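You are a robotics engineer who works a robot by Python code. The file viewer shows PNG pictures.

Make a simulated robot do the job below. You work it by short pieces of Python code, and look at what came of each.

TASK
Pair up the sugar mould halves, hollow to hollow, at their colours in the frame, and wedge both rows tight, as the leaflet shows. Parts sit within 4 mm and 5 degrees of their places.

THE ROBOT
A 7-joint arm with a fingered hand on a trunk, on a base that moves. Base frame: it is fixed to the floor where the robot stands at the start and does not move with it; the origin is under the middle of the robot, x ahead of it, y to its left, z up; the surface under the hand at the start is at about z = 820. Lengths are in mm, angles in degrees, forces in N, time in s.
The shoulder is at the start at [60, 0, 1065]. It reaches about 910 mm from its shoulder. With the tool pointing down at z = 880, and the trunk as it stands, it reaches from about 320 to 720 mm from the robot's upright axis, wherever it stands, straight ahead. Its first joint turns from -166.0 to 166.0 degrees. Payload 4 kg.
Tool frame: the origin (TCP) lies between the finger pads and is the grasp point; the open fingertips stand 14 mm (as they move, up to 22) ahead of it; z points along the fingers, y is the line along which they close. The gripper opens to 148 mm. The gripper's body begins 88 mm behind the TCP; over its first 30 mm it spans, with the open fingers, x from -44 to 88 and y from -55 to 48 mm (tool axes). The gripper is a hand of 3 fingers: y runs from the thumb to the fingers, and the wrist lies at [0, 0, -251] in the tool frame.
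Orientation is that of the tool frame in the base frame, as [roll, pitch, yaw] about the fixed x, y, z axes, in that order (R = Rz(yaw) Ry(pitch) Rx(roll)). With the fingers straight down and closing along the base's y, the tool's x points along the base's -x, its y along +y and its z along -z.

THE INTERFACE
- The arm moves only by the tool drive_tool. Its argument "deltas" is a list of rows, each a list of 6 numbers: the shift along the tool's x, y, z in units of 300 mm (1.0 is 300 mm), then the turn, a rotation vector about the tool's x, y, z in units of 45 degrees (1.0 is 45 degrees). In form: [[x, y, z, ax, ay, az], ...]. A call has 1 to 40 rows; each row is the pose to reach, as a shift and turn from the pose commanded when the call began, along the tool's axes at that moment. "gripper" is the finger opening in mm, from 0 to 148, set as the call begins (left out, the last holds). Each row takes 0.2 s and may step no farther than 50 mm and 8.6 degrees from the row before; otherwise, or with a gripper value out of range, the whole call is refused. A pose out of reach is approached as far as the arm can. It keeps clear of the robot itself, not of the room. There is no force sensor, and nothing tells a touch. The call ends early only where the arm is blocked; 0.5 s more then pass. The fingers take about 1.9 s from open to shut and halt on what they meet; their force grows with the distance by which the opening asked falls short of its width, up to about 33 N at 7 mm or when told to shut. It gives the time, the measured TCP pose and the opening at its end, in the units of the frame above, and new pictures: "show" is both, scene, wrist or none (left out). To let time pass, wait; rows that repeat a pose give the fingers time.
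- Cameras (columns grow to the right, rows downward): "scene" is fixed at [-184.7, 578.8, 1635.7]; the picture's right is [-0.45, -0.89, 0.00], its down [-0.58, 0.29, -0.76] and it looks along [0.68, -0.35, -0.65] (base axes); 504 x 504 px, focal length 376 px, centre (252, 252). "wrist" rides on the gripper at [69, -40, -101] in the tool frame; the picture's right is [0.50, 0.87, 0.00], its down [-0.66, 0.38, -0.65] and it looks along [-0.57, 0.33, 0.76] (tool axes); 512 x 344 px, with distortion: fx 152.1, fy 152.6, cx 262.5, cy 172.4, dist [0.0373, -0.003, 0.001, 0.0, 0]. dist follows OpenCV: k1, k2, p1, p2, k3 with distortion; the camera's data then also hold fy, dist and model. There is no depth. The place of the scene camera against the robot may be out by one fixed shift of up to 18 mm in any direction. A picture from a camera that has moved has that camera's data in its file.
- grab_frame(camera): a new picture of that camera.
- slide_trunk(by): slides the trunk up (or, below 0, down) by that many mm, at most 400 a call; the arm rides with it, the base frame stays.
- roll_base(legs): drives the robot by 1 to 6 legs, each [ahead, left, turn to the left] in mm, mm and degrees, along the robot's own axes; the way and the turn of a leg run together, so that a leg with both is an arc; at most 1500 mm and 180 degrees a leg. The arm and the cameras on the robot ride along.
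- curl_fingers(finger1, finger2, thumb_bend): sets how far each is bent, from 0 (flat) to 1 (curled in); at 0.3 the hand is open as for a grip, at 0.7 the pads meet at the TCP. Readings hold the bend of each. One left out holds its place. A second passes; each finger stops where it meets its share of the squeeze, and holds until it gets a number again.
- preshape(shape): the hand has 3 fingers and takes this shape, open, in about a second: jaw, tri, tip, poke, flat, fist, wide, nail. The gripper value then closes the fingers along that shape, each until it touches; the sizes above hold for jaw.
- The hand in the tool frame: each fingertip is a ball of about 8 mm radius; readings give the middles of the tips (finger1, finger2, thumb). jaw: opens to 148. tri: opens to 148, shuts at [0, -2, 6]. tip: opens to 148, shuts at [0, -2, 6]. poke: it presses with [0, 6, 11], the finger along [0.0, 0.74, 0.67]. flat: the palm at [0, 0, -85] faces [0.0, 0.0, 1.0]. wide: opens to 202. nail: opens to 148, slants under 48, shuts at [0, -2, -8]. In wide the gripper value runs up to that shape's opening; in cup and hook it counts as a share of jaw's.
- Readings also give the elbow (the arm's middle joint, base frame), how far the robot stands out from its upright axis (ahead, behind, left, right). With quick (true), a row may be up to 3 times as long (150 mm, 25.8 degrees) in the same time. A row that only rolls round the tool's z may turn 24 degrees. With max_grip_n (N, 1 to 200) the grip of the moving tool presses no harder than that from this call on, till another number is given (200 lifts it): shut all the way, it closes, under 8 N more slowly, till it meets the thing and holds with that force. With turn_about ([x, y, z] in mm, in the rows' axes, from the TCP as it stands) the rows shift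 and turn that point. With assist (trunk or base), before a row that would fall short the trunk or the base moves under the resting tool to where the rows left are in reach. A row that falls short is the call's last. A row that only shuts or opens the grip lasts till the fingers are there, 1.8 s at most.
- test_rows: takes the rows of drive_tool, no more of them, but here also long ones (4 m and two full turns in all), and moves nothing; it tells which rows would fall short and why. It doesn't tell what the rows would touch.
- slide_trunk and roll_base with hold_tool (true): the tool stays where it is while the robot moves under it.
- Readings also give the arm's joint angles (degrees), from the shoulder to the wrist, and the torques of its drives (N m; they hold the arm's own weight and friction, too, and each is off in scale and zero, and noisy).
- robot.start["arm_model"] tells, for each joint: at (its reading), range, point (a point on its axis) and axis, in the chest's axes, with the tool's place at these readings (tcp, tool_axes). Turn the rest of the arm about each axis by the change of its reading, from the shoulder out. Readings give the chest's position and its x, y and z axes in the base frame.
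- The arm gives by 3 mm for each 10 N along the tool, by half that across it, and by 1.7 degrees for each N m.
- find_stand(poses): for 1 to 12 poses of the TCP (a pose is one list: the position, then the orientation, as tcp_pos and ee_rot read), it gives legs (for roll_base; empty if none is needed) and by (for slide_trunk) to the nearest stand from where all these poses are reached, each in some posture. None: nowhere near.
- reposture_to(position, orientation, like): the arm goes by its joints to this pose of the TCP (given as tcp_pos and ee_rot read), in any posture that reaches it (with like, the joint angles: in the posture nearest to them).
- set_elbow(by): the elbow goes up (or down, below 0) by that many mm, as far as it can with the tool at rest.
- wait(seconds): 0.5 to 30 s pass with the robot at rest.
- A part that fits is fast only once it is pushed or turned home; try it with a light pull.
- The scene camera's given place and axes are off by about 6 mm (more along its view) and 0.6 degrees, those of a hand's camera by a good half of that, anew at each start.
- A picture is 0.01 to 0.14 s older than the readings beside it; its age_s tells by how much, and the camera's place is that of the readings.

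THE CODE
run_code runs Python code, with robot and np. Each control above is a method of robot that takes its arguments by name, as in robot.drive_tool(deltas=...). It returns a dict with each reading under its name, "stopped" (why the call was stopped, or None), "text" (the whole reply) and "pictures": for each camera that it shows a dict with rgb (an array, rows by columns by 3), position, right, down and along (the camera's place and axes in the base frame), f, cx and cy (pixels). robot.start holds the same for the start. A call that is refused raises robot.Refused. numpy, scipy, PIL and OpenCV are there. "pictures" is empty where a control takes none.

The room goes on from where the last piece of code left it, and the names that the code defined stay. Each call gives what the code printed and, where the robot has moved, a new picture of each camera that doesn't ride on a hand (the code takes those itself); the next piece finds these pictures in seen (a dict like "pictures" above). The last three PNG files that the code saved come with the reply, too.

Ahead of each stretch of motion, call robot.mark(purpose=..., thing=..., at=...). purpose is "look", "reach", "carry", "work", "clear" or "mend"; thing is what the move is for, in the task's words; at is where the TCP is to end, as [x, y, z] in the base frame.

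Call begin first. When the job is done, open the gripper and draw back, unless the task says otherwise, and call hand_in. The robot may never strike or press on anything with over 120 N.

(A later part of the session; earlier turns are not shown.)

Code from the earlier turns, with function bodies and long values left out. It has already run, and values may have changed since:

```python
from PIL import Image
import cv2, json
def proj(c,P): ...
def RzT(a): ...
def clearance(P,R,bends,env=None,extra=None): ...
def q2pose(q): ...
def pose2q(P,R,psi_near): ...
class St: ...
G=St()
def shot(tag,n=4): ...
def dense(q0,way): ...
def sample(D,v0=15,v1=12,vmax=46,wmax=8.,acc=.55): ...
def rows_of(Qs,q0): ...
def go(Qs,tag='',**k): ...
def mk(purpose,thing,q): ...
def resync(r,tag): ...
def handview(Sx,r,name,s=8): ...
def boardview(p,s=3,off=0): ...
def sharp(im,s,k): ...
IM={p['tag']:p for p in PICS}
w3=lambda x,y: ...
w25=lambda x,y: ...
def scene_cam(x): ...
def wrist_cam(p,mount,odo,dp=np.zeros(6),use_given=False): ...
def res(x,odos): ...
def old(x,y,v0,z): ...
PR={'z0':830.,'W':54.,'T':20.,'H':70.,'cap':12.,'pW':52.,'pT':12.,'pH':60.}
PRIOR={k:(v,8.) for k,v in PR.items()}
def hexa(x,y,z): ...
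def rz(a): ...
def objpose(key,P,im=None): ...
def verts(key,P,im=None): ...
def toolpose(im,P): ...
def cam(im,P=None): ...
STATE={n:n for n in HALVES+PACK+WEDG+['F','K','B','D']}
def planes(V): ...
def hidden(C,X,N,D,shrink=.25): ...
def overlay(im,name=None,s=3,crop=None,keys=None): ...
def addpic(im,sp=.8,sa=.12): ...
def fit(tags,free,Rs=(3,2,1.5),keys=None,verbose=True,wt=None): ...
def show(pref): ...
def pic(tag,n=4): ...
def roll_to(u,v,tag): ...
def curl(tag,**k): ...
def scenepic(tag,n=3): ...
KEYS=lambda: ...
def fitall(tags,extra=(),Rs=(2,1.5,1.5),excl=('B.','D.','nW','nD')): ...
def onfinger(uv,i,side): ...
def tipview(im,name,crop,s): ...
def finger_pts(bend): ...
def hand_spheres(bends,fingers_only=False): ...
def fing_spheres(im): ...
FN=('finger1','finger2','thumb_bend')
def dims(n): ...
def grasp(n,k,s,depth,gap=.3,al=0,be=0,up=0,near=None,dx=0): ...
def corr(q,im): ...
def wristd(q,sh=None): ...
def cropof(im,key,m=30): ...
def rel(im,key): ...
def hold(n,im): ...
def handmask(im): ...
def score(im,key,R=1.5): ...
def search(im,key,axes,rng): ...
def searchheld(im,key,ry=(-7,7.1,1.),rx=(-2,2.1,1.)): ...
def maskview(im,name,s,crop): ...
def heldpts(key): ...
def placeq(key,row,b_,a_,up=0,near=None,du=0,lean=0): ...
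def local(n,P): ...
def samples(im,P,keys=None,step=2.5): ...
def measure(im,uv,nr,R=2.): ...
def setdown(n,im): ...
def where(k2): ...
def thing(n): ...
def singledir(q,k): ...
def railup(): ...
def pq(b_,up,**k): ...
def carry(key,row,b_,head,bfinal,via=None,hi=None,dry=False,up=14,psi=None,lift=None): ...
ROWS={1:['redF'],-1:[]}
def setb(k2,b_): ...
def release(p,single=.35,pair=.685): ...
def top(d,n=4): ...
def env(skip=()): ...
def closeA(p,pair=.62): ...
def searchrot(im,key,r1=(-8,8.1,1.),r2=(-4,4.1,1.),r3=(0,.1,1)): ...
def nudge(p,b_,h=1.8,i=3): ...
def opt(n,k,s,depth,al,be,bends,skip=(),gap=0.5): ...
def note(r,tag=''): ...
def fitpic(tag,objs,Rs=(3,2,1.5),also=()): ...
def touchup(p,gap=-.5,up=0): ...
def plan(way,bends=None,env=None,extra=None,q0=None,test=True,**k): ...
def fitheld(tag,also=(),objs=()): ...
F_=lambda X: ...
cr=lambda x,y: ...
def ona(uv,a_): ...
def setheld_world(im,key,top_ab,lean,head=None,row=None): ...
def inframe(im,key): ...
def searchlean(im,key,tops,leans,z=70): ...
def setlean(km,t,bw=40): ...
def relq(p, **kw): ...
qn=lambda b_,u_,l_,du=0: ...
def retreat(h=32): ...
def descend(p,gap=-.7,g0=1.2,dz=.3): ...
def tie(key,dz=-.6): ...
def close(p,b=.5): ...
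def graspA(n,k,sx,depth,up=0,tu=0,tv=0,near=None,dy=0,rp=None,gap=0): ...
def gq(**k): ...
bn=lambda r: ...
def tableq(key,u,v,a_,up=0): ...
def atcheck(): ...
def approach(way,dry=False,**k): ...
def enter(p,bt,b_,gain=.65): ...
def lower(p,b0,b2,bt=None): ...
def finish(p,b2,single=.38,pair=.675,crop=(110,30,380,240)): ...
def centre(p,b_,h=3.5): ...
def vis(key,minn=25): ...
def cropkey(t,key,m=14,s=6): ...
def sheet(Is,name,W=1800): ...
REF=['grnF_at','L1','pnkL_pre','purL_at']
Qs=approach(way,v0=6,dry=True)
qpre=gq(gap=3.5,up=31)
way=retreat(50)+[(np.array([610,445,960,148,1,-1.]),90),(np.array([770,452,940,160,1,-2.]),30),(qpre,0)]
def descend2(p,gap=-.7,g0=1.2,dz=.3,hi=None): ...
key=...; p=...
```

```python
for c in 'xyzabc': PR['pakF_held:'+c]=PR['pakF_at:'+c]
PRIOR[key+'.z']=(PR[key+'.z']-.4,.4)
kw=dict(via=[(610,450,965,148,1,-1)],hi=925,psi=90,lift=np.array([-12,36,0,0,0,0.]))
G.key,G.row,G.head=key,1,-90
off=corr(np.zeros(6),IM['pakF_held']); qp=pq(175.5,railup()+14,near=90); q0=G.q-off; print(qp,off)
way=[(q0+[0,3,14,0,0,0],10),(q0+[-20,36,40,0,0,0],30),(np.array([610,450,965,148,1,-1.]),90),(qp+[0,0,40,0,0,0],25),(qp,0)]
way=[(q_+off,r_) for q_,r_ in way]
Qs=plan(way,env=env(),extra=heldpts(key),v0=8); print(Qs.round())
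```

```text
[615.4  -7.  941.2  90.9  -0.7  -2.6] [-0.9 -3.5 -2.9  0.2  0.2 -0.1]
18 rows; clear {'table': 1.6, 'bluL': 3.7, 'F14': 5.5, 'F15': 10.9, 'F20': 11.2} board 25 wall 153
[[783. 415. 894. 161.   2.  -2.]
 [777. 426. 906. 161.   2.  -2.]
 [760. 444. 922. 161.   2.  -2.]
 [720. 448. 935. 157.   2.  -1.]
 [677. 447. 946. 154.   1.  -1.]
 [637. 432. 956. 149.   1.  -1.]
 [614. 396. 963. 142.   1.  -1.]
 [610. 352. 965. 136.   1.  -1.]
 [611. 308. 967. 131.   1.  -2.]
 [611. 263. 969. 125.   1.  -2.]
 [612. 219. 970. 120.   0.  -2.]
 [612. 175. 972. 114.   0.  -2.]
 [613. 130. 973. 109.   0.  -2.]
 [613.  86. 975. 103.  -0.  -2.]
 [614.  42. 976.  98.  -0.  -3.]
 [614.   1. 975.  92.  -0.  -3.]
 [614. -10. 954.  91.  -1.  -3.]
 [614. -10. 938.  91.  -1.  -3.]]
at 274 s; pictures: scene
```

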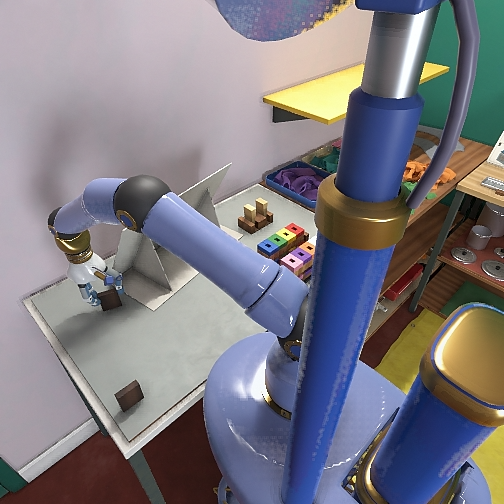

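```python
way[-2]=(qp+[0,0,40,0,0,0]+off+[0,1.5,0,0,0,0],22); way[-1]=(qp+off+[0,1.5,0,0,0,0],0)
Qs=plan(way,env=env(),extra=heldpts(key),v0=8)
mk('carry','packer',pq(167.7,0,near=90)); go(Qs,'pakF carry'); p,bt=fitheld('pakF_over'); overlay(p,'a.png',4,(110,30,380,240))
```

```text
18 rows; clear {'table': 1.6, 'F14': 4.0, 'bluL': 5.2, 'F15': 10.9, 'F20': 11.2} board 25 wall 153
pakF carry t 277.6  meas [613.5  -7.8 939.7  90.9  -0.6  -2.5] err [-0.9  1.1  1.4] q7 -50.1
  pakF_over [ 0.7  0.1 -0.5] {'pakF@h': ([-3.2, -26.0, -4.4, -1.9, 2.2, 1.6], 0.48)}
pakF@h bottom [  0.7 174.8  40.5] top [ -1.8 173.4 100.4] heading -90.7 lean -1.3
at 278 s; pictures: scene, a.png
```

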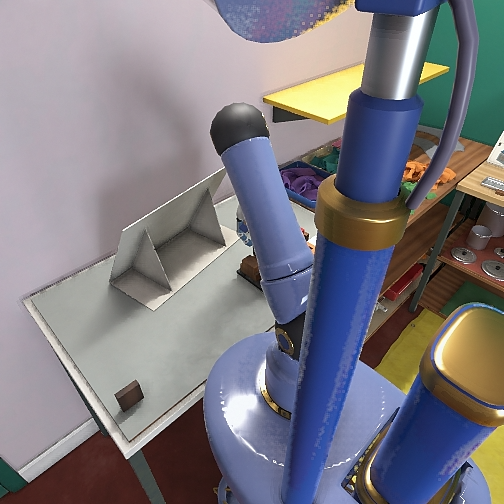

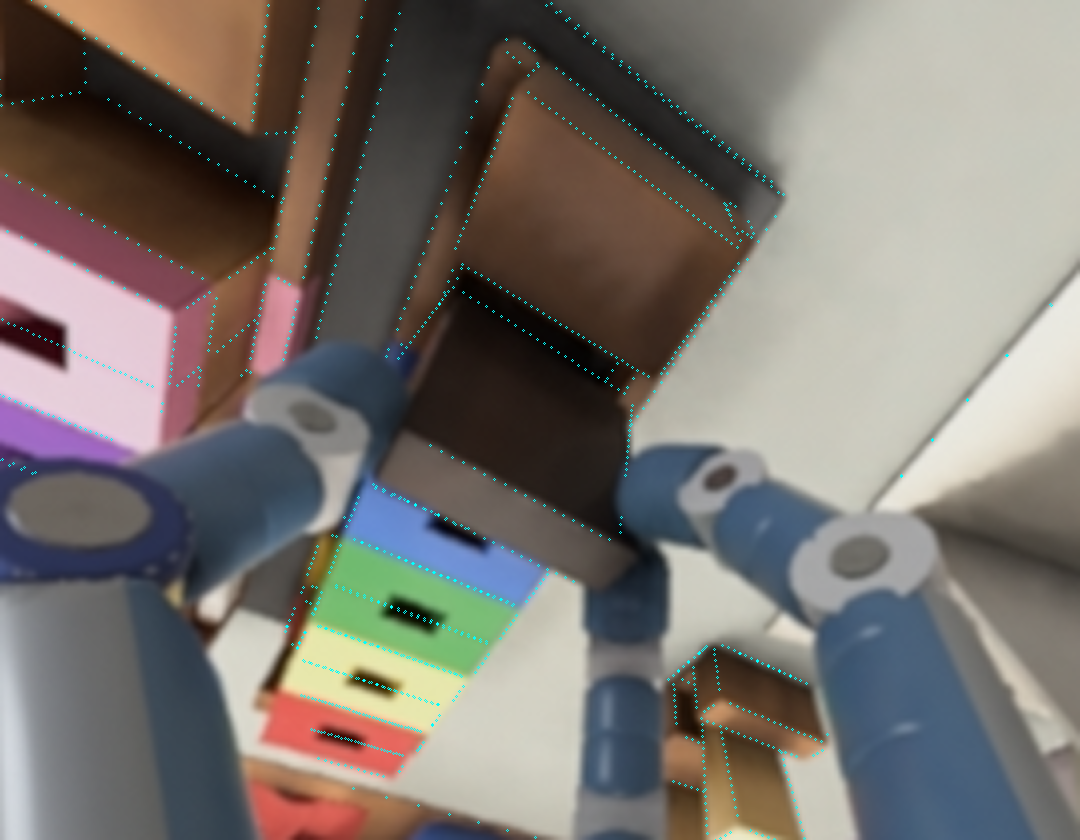

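```python
print(G.r['bend'],G.r['fingertips'],G.r['opening'])
def bright(im,crop,s=6,g=.55):
    x0,y0,x1,y1=crop; I=np.clip(im['rgb'],0,255)[y0:y1,x0:x1].astype(np.float32); I=255*(I/255)**g
    return cv2.resize(I,None,fx=s,fy=s,interpolation=cv2.INTER_CUBIC).clip(0,255).astype(np.uint8)
def over2(im,crop,s=6,g=.55,keys=None):
    I=bright(im,crop,s,g); o,uv,nr=samples(im,PR,keys,step=2.5)
    for q_ in (uv-crop[:2])*s: cv2.circle(I,(int(q_[0]),int(q_[1])),1,(0,255,255),-1)
    return I
cr_=(170,70,300,200)
sheet([bright(IM['pakF_held'],cr_),bright(p,cr_)],'a.png')
```

```text
[0.68, 0.65, 0.48] [[9.2, 5.8, 7.2], [-10.5, 9.9, 8.7], [-0.1, -50.7, 7.8]] 42.8
at 278 s; pictures: a.png
```

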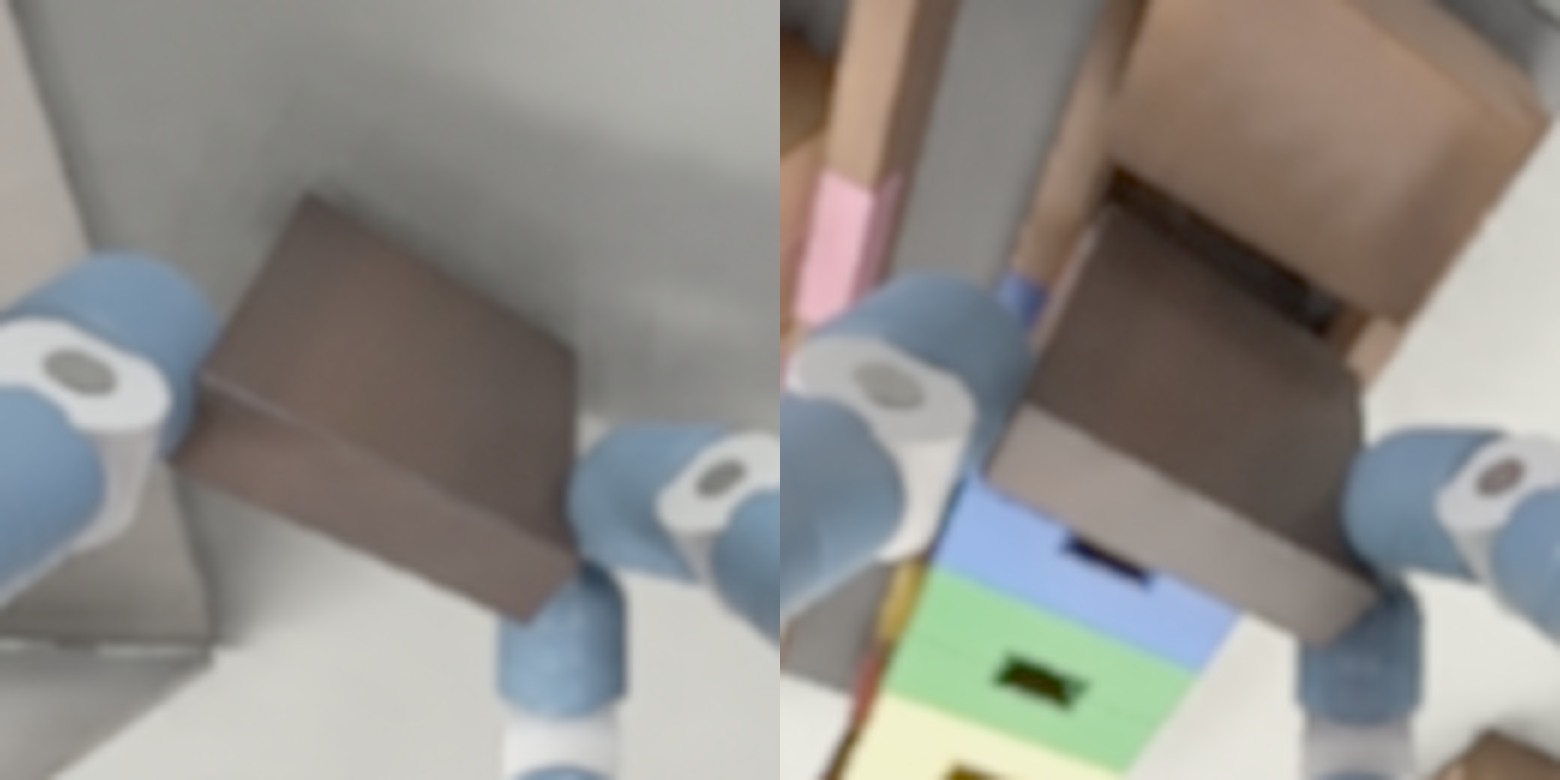

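```python
from scipy.optimize import least_squares
def pnp(im,key,pairs,free='xyzabc',sig=(6,6,6,6,6,6)):
    n=key.split('@')[0]; names=[key+'.'+c for c in free]; x0=np.array([PR[k] for k in names])
    def f(x):
        P=dict(PR); P.update(zip(names,x)); o,Ro=objpose(key,P,im); X=np.array([o+Ro@np.array(l) for l,_ in pairs]); return np.r_[(proj(cam(im),X)-np.array([u for _,u in pairs])).ravel()/.5,(x-x0)/np.array(sig[:len(x)])]
    s=least_squares(f,x0); PR.update(zip(names,s.x)); print('pnp',s.x.round(1),(s.fun[:-len(x0)]*.5).round(1))
    for k in names: PRIOR[k]=(PR[k],1.5 if k[-1]!='z' else .6)
t_,w_,h_=PR['pT']/2,PR['pW']/2,PR['pH']
o,Ro=objpose(key,PR,p)
for l in [(-t_,-w_,h_),(t_,-w_,h_),(t_,w_,h_),(-t_,w_,h_),(-t_,-w_,0),(-t_,w_,0)]: print(l,proj(cam(p),(o+Ro@np.array(l))[None]).round(1))
pairs=[((-t_,-w_,h_),(211.7,137.0)),((t_,-w_,h_),(204.7,148.3)),((t_,w_,h_),(260.8,178.0)),((-t_,w_,h_),(269.7,169.5)),((-t_,-w_,0),(225.0,104.2)),((-t_,w_,0),(265.8,131.3))]
pnp(p,key,pairs,sig=(6,6,1.5,6,6,6)); inframe(p,key)
fitpic('pakF_over',[key],Rs=(1.5,1.2)); bt=inframe(p,key); print(rel(p,key))
Image.fromarray(over2(p,np.array((150,50,330,220)))).save('a.png')
```

```text
(-7.125, -25.95, 60.0) [[200.2 132.2]]
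(7.125, -25.95, 60.0) [[194.8 146.9]]
(7.125, 25.95, 60.0) [[255.7 176.6]]
(-7.125, 25.95, 60.0) [[264.7 166.2]]
(-7.125, -25.95, 0) [[223.2 101.5]]
(-7.125, 25.95, 0) [[268.2 129.7]]
pnp [ -4.5 -18.9  -1.8   4.    0.    6.9] [ 0.6 -0.7 -0.7  1.6 -0.8  0.   0.3 -1.  -0.2 -0.7  0.8  1. ]
pakF@h bottom [  1.8 171.4  37.9] top [  5.2 172.1  97.8] heading -96.2 lean 0.7
  pakF_over [ 0.7  0.1 -0.5] {'pakF@h': ([-5.3, -19.5, -2.0, 2.6, 0.8, 5.0], 0.6)}
pakF@h bottom [  2.6 171.3  38.1] top [  4.7 171.3  98.1] heading -94.3 lean 0.0
[[-16.3  24.2  -9.3]
 [  3.   30.   -9.7]
 [ -2.  -31.3 -10.8]]
at 278 s; pictures: a.png
```

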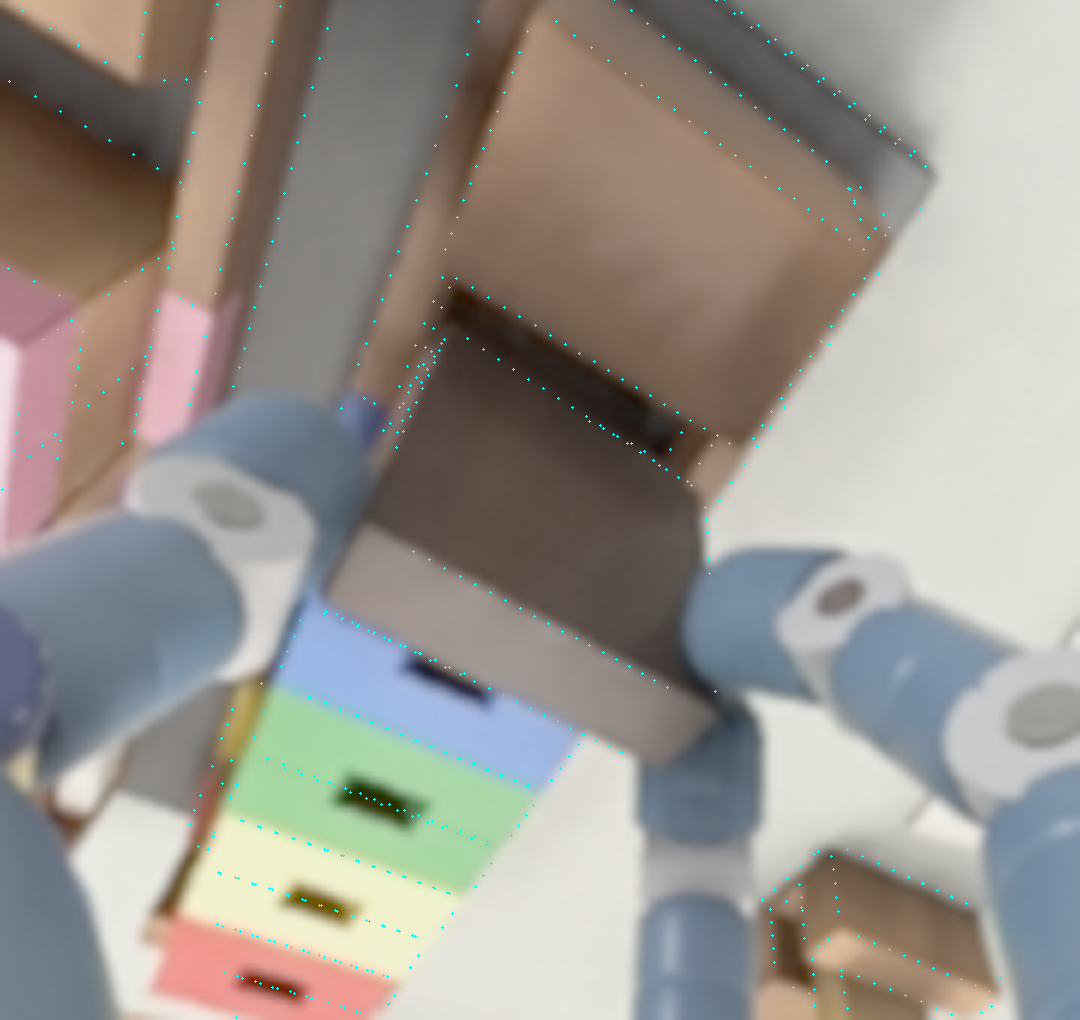

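```python
PRIOR[key+'.z']=(-2.8,.4)
for c in 'xyabc': PRIOR[key+'.'+c]=(PR[key+'.'+c],1.0)
fitpic('pakF_over',[key],Rs=(1.5,1.2)); bt=inframe(p,key)
def fith(tag,Rs=(2,1.5,1.2)):
    p=pic(tag); ks=set(p['state'].values())-{'B','D',G.key}
    fit([tag],[tag+':'+k for k in 'xyzabc'],Rs=(3,2.5,1.5),keys=ks,verbose=False)
    fitpic(tag,[G.key],Rs=Rs); G.sc=score(p,G.key); print(G.r['bend'],G.r['opening']); return p,inframe(p,G.key)
q1=corr(pq(174,railup()+8,du=.6),p); q2=corr(pq(174,railup()+3.5,du=.6),p)
go(np.array([G.q+(q1-G.q)*.5,q1,q2]),'pakF centre'); p,bt=fith('pakF_over2')
Image.fromarray(over2(p,np.array((150,50,330,220)))).save('a.png')
```

```text
pakF_over [ 0.7  0.1 -0.5] {'pakF@h': ([-4.8, -19.8, -2.7, 2.2, 0.5, 4.6], 0.64)}
pakF@h bottom [  2.6 171.5  38.8] top [  4.4 171.8  98.8] heading -93.9 lean 0.3
pakF centre t 278.6  meas [609.3  -3.3 934.1  95.    1.2  -2.5] err [-1.2  2.2  2.6] q7 -55.2
  pakF_over2 [ 1.7 -0.5 -1.8] {'pakF@h': ([-4.9, -19.8, -2.7, 2.1, 0.4, 4.8], 0.59)}
[0.68, 0.65, 0.48] 42.8
pakF@h bottom [  1.4 173.7  31.3] top [  1.3 174.1  91.3] heading -90.0 lean 0.4
at 279 s; pictures: scene, a.png
```

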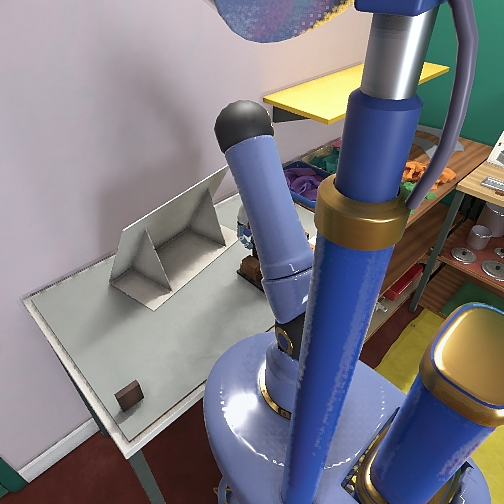

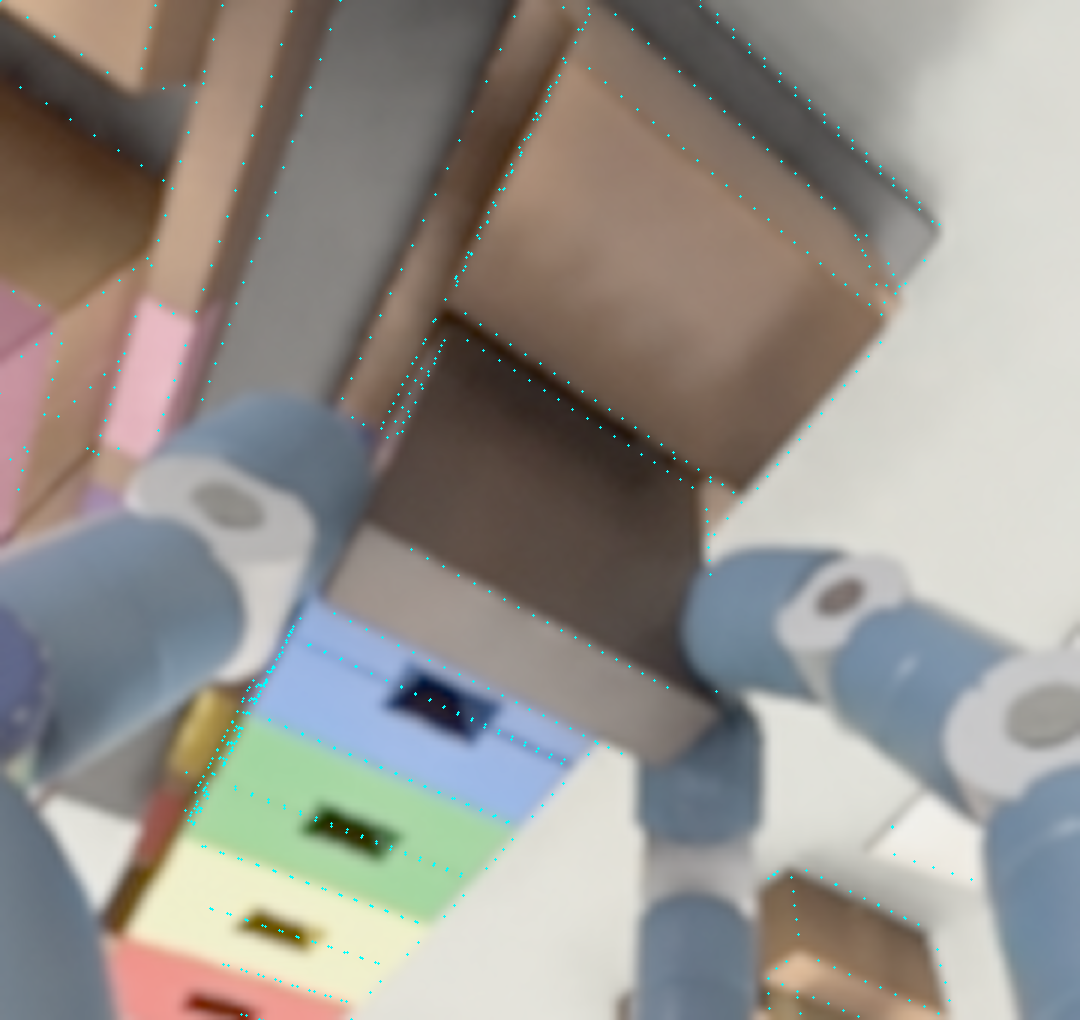

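```python
r_=railup()
go(np.array([corr(pq(173.5,r_+1.8,du=.1),p),corr(pq(173.5,r_-1,du=.1),p),corr(pq(173.5,r_-6,du=.1),p)]),'pakF enter'); p,bt=fith('pakF_in')
Image.fromarray(over2(p,np.array((150,50,330,220)))).save('a.png')
```

```text
pakF enter t 279.4  meas [608.8  -5.9 924.1  95.    1.3  -1.7] err [-0.4  0.1  2. ] q7 -56.4
  pakF_in [ 1.5  0.2 -1.3] {'pakF@h': ([-4.7, -19.6, -2.8, 2.3, 1.2, 4.8], 0.73)}
[0.68, 0.65, 0.48] 42.8
pakF@h bottom [  0.7 173.5  21.9] top [  0.9 172.3  81.9] heading -90.0 lean -1.1
at 279 s; pictures: scene, a.png
```

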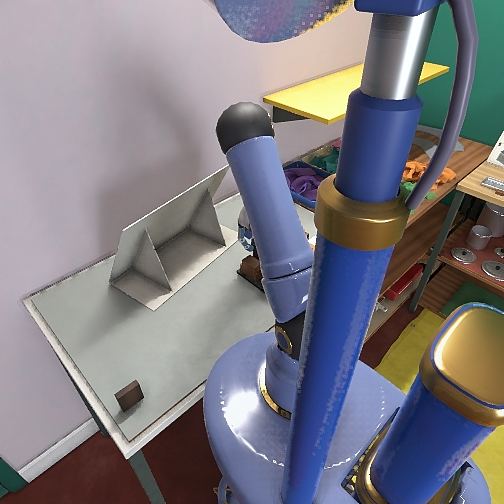

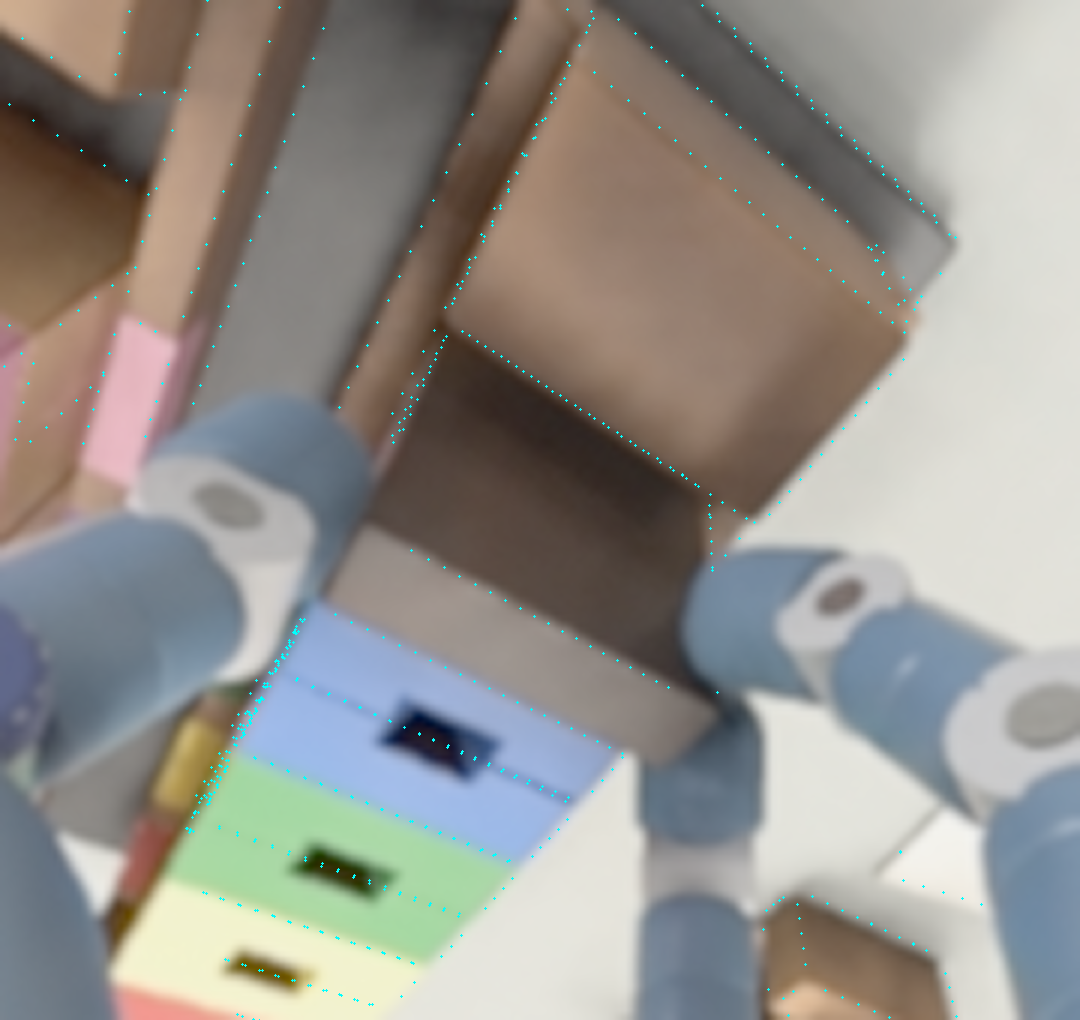

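```python
for c,v_ in zip('xyzabc',[-4.9,-19.8,-2.7,2.1,0.4,4.8]): PR[key+'.'+c]=v_; PRIOR[key+'.'+c]=(v_,.7 if c!='z' else .3)
pts=[(173,r_-12),(172.6,8),(170.5,4),(168.6,2.5),(168.3,.2)]
go(np.array([corr(pq(b_,u_,du=.3),p) for b_,u_ in pts]),'pakF lower'); p,bt=fith('pakF_down',Rs=(1.5,1.2))
Image.fromarray(over2(p,np.array((150,50,330,220)))).save('a.png')
```

```text
pakF lower t 280.9  meas [606.6  -9.9 901.8  95.    1.2  -2.3] err [-2.2 -0.   1.4] q7 -57.1
  pakF_down [ 2.4  0.9 -0.8] {'pakF@h': ([-5.0, -19.9, -2.6, 2.1, 1.0, 5.1], 0.58)}
[0.69, 0.65, 0.48] 41.4
pakF@h bottom [ -0.3 168.7  -0. ] top [ -0.4 168.5  60. ] heading -90.3 lean -0.2
at 281 s; pictures: scene, a.png
```

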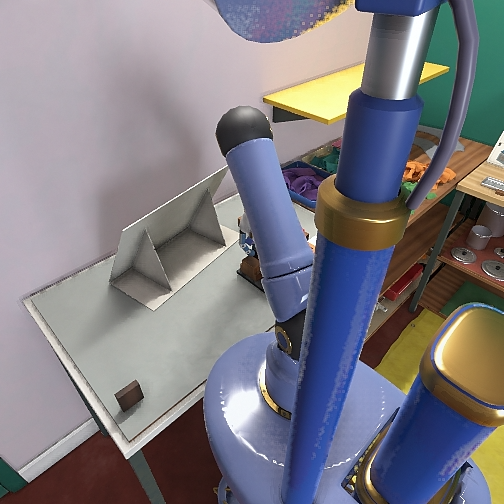

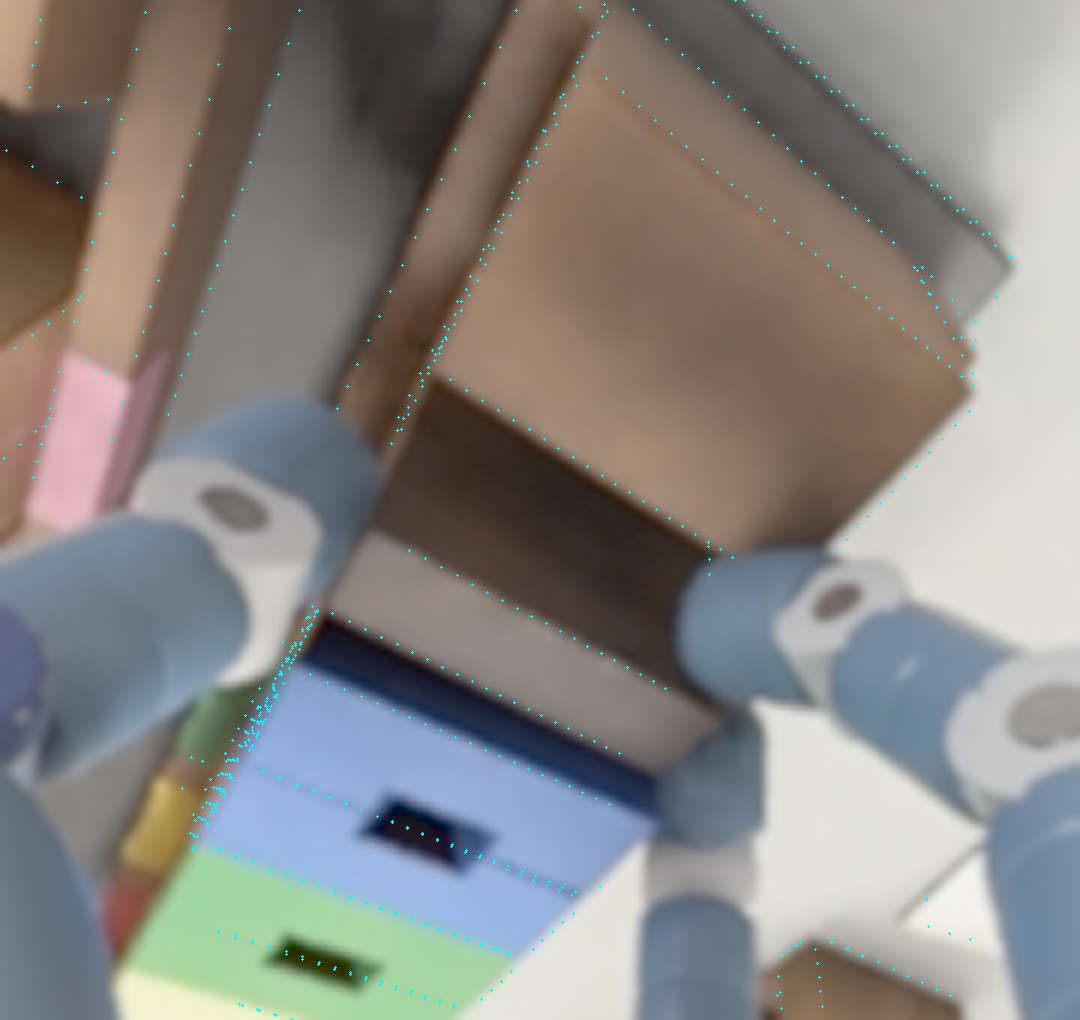

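```python
def release2(p,b3):
    n=G.key.split('@')[0]
    mk('clear',thing(n),G.q+[5,0,45,0,0,0])
    curl('open',**dict(zip(FN,b3)))
    k2=setdown(n,p); L=ROWS[G.row]; L.append(n); p=pic(n+'_rel'); p['state'].pop('D'); ks=[STATE[m] for m in L[-3:]]
    fit([n+'_rel'],[n+'_rel:'+c for c in 'xyzabc']+[k_+'.'+c for k_ in ks for c in 'uva'],Rs=(2.5,1.5,1.2),keys=set(STATE.values())-{'B','D'})
    print({m:where(STATE[m]).round(1).tolist() for m in L},rel(p,k2).round(1).tolist()); return p
p=release2(p,(.66,.645,.41))
print(top(clearance(*toolpose(p,PR),G.r['bend'],env()),5))
Image.fromarray(over2(p,np.array((130,50,330,220)))).save('a.png')
```

```text
open t 282.2  meas [608.1 -10.4 901.5  95.    1.2  -2.5] err [-0.7 -0.6  1.1] q7 -57.1
  bend [0.68, 0.63, 0.43] tips [[10.4, 6.3, 5.5], [-17.3, 11.2, 5.2], [0.2, -63.6, 7.0]] open 55.9
fit {'pakF_rel': (962, 0.23)}
{'redF': [0.4, 9.9, 90.0], 'redN': [1.5, 30.0, -89.9], 'yelR': [0.3, 49.9, 90.1], 'yelL': [0.8, 69.9, -89.8], 'grnF': [1.2, 89.8, 90.1], 'grnN': [1.0, 110.5, -89.8], 'bluR': [1.1, 130.2, 89.7], 'bluL': [1.6, 149.2, -91.6], 'pakF': [0.5, 170.2, -91.1]} [[-14.9, 23.8, -8.2], [12.1, 31.6, -6.5], [2.6, -44.6, -10.4]]
{'F14': -6.7, 'bluL': -4.6, 'pakF': -0.5, 'bluR': 3.0, 'pnkL': 13.0}
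at 282 s; pictures: scene, a.png
```

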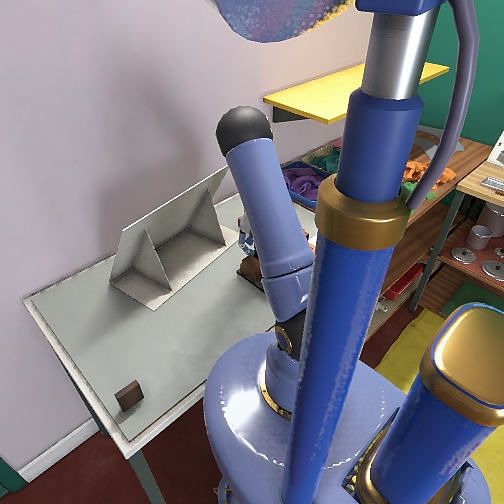

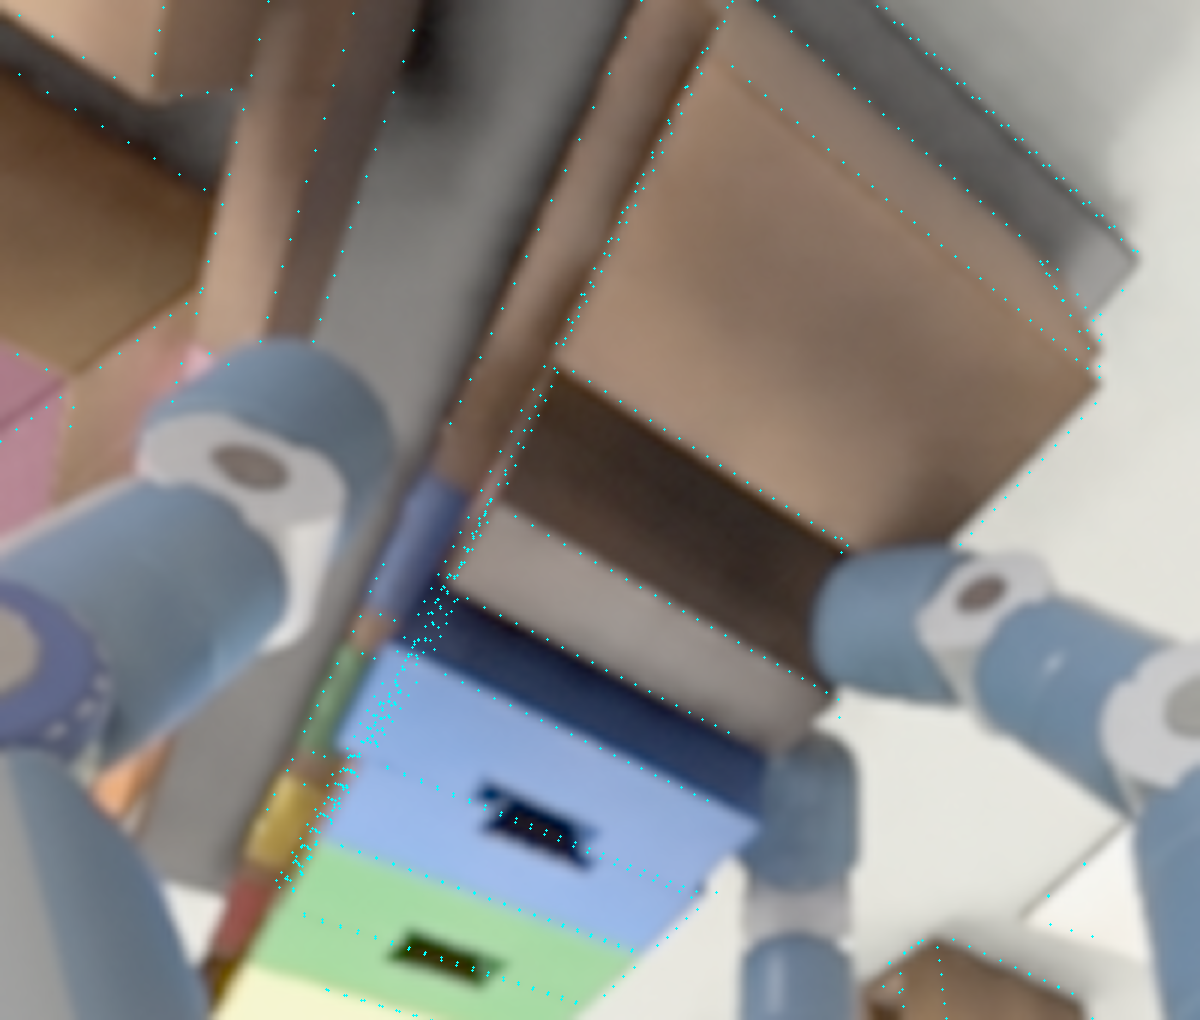

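```python
q0=G.q.copy()
Qs=np.array([q0+[4,0,0,0,0,0],q0+[7.5,0,1,0,0,0],q0+[8,0,8,0,0,0],q0+[8,1,22,0,0,0],q0+[8,3,42,0,0,0]])
go(Qs,'up'); p=pic('pakF_up'); p['state'].pop('D')
for m,b_ in (('bluL',150.4),('pakF',168.8)):
    k_=STATE[m]; x=where(k_); PR[k_+'.u']-=x[0]; setb(k_,b_); PR[k_+'.a']=-90.; PRIOR[k_+'.a']=(-90.,2); PRIOR[k_+'.u']=(PR[k_+'.u'],2)
ks=[STATE[m] for m in ROWS[1][-3:]]+[STATE[m] for m in ROWS[-1][-2:]]
fit(['pakF_up'],['pakF_up:'+c for c in 'xyzabc']+[k_+'.'+c for k_ in ks for c in 'uva'],Rs=(3,2.5,1.5,1.2),keys=set(STATE.values())-{'B','D'})
print({k_:where(k_).round(1).tolist() for k_ in ks})
Image.fromarray(over2(p,np.array((110,50,330,230)))).save('a.png')
```

```text
up t 283.7  meas [616.7  -5.1 945.3  95.    1.2  -2.5] err [-0.   1.7  2.9] q7 -54.5
fit {'pakF_up': (855, 0.21)}
{'bluR@f': [0.9, 130.8, 90.1], 'bluL@f': [-0.3, 150.7, -88.5], 'pakF@f': [0.0, 169.8, -91.4], 'pnkR@f': [-0.7, 130.6, 90.0], 'pnkL@f': [-0.7, 150.6, -90.2]}
at 284 s; pictures: scene, a.png
```

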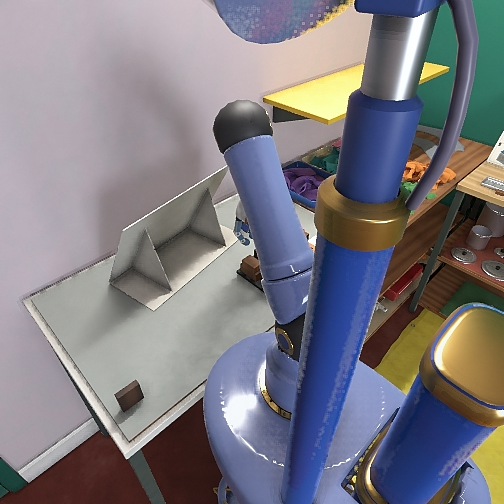

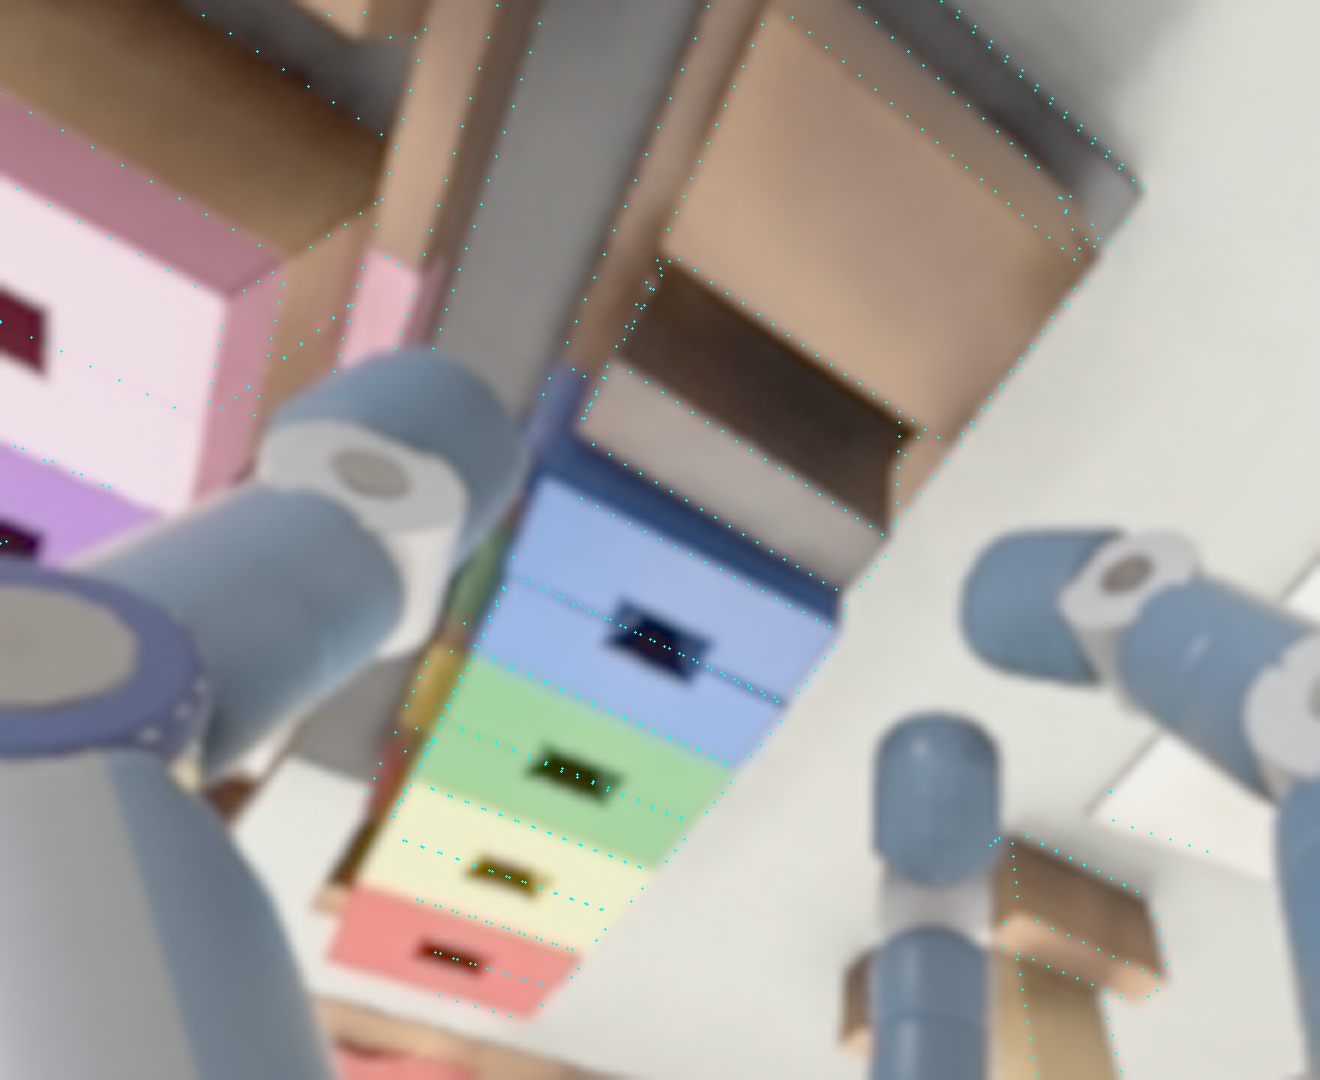

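```python
G.job=dict(n='pakN',k=2,s=-1,depth=13.5,al=0,be=0,dx=0,near=150); REF=['grnN_at','L1','whiL_at']
mk('reach','packer',gq())
curl('shape',**dict(zip(FN,(.705,.705,.39))))
qpre=gq(gap=2,up=33); print(qpre,wristd(qpre),wristd(gq()))
way=[(np.array([590,120,955,115,1,-1.]),80),(np.array([qpre[0]+6,qpre[1]-25,945,*qpre[3:]]),30),(qpre,0)]
Qs=approach(way,v0=15,dry=True); print(Qs.round())
```

```text
shape t 284.9  meas [616.8  -5.  945.   95.    1.1  -2.3] err [-0.   1.8  2.6] q7 -54.5
  bend [0.69, 0.7, 0.41] tips [[7.8, 4.7, 7.6], [-7.4, 3.2, 5.3], [0.5, -66.7, 6.0]] open 56.3
[488.3 532.  917.5 178.4   0.    0. ] 386.7 384.1
15 rows; clear {'pakN': 11.9, 'bluL': 22.9, 'pakF': 26.5, 'pnkL': 33.7, 'F14': 35.6} board 120 wall 326
[[613.  11. 944.  98.   1.  -2.]
 [607.  42. 947. 103.   1.  -2.]
 [597.  84. 951. 109.   1.  -1.]
 [588. 126. 953. 116.   1.  -1.]
 [578. 168. 953. 123.   1.  -1.]
 [568. 210. 953. 130.   1.  -1.]
 [557. 253. 952. 137.   1.  -1.]
 [547. 295. 950. 144.   1.  -1.]
 [536. 337. 949. 151.   0.  -0.]
 [526. 379. 948. 157.   0.  -0.]
 [516. 421. 947. 164.   0.  -0.]
 [505. 463. 946. 171.   0.  -0.]
 [496. 501. 941. 177.   0.  -0.]
 [491. 522. 928. 178.   0.  -0.]
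 [488. 532. 917. 178.   0.   0.]]
at 285 s; pictures: scene
```

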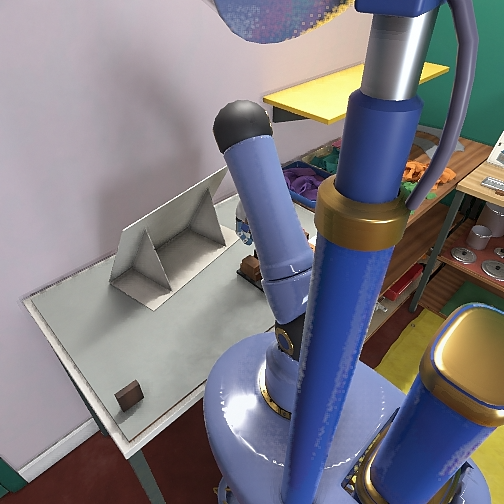

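```python
curl('thumb',thumb_bend=.36)
p=approach(way,v0=15); overlay(p,'a.png',3)
```

```text
thumb t 286.2  meas [616.8  -5.  945.   95.    1.1  -2.3] err [-0.   1.8  2.6] q7 -54.5
  bend [0.69, 0.7, 0.37] tips [[6.9, 3.7, 6.5], [-7.3, 4.2, 5.4], [0.3, -74.0, 6.3]] open 64.1
15 rows; clear {'pakN': 13.9, 'bluL': 22.9, 'pakF': 26.5, 'pnkL': 29.6, 'F14': 35.6} board 120 wall 326
pakN pre t 289.7  meas [487.8 533.3 919.7 178.2  -0.1  -0.2] err [-0.5  1.3  2.2] q7 -44.3
  pakN_pre [-0.4  0.8 -0.2] {'pakN': ([487.4, 500.1, -1.4], 0.58)}
[[-7.6, 37.8, 21.1], [6.7, 38.2, 22.1], [-0.6, -40.9, 21.8]]
at 290 s; pictures: scene, a.png
```

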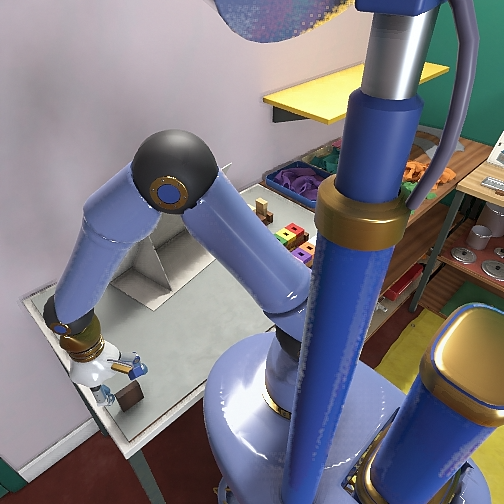

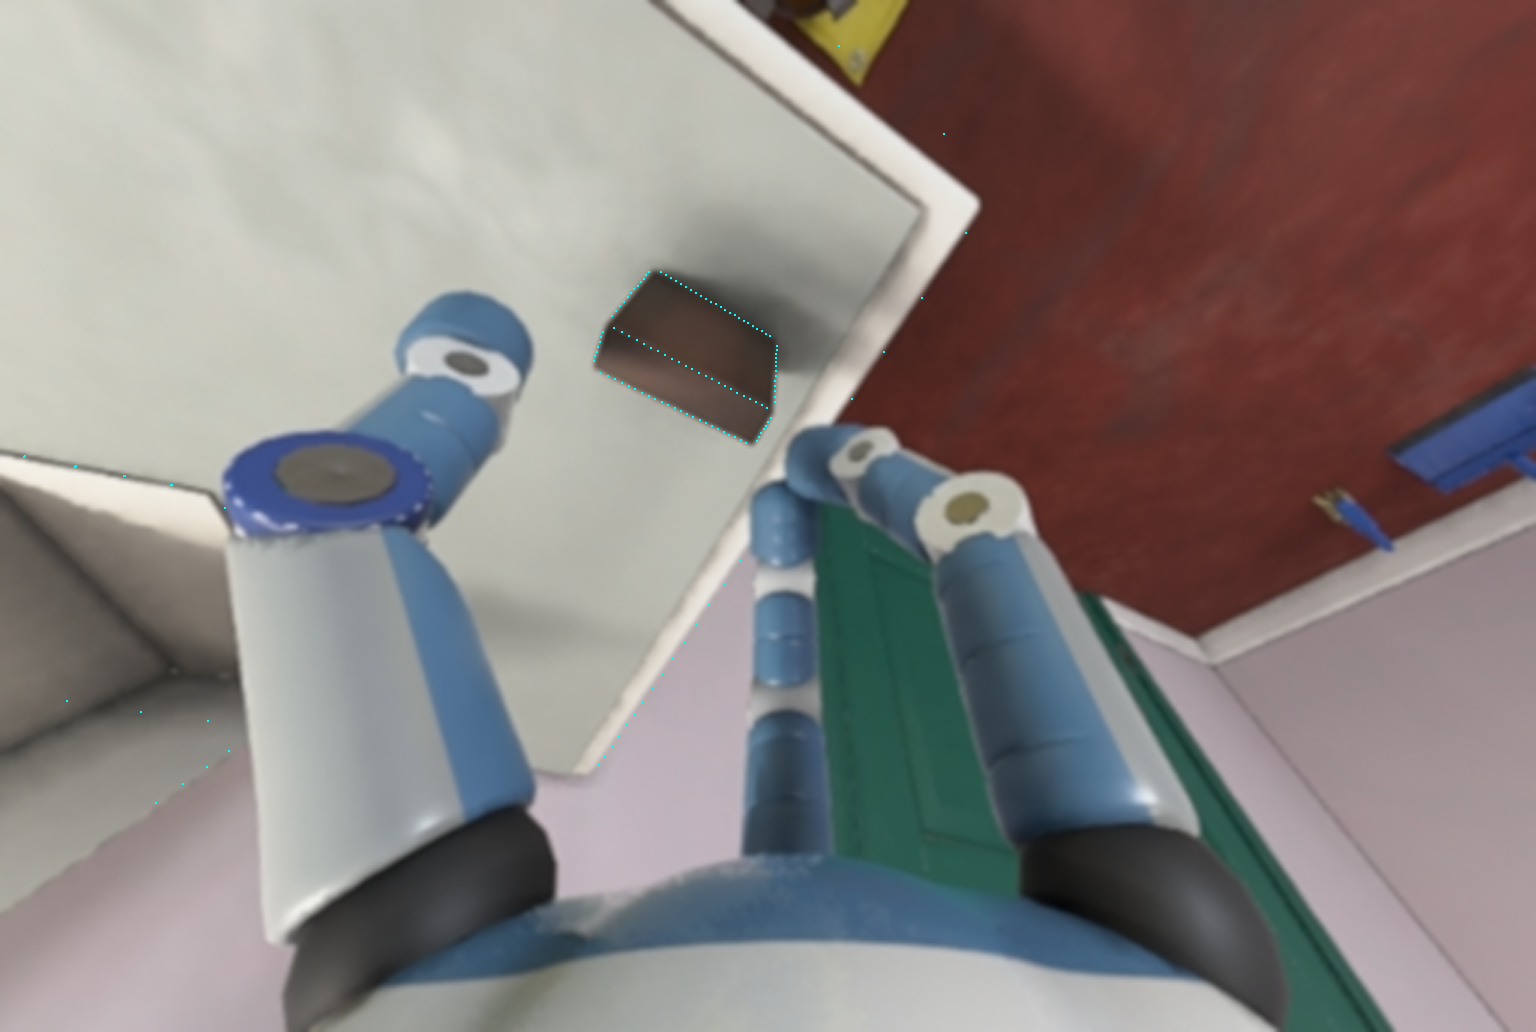

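```python
G.job['dx']=.2
p,r=descend2(p,gap=-.2,g0=1.2)
pr=r[:2].mean(0); print(pr)
if G.ok and abs(pr[0])<1.3:
    p,key=close(p,.55)
Image.fromarray(over2(p,np.array((150,50,330,220)))).save('a.png')
```

```text
4 rows; clear {'pakN': -2.3, 'table': 36.5, 'board': 256.6, 'gusset': 285.2, 'F0': 396.7} board 257 wall 449
pakN down t 290.8  meas [490.9 528.3 883.  178.8   0.2   0.1] err [1.8 0.7 0.3] q7 -45.5
  pakN_at [-0.7  2.   1.2] {'pakN': ([487.4, 500.1, -1.5], 0.65)}
[[-4.3, 34.1, -14.3], [9.9, 34.7, -13.2], [3.6, -44.5, -13.9]]
ok False
[  2.8  34.4 -13.7]
at 291 s; pictures: scene, a.png
```

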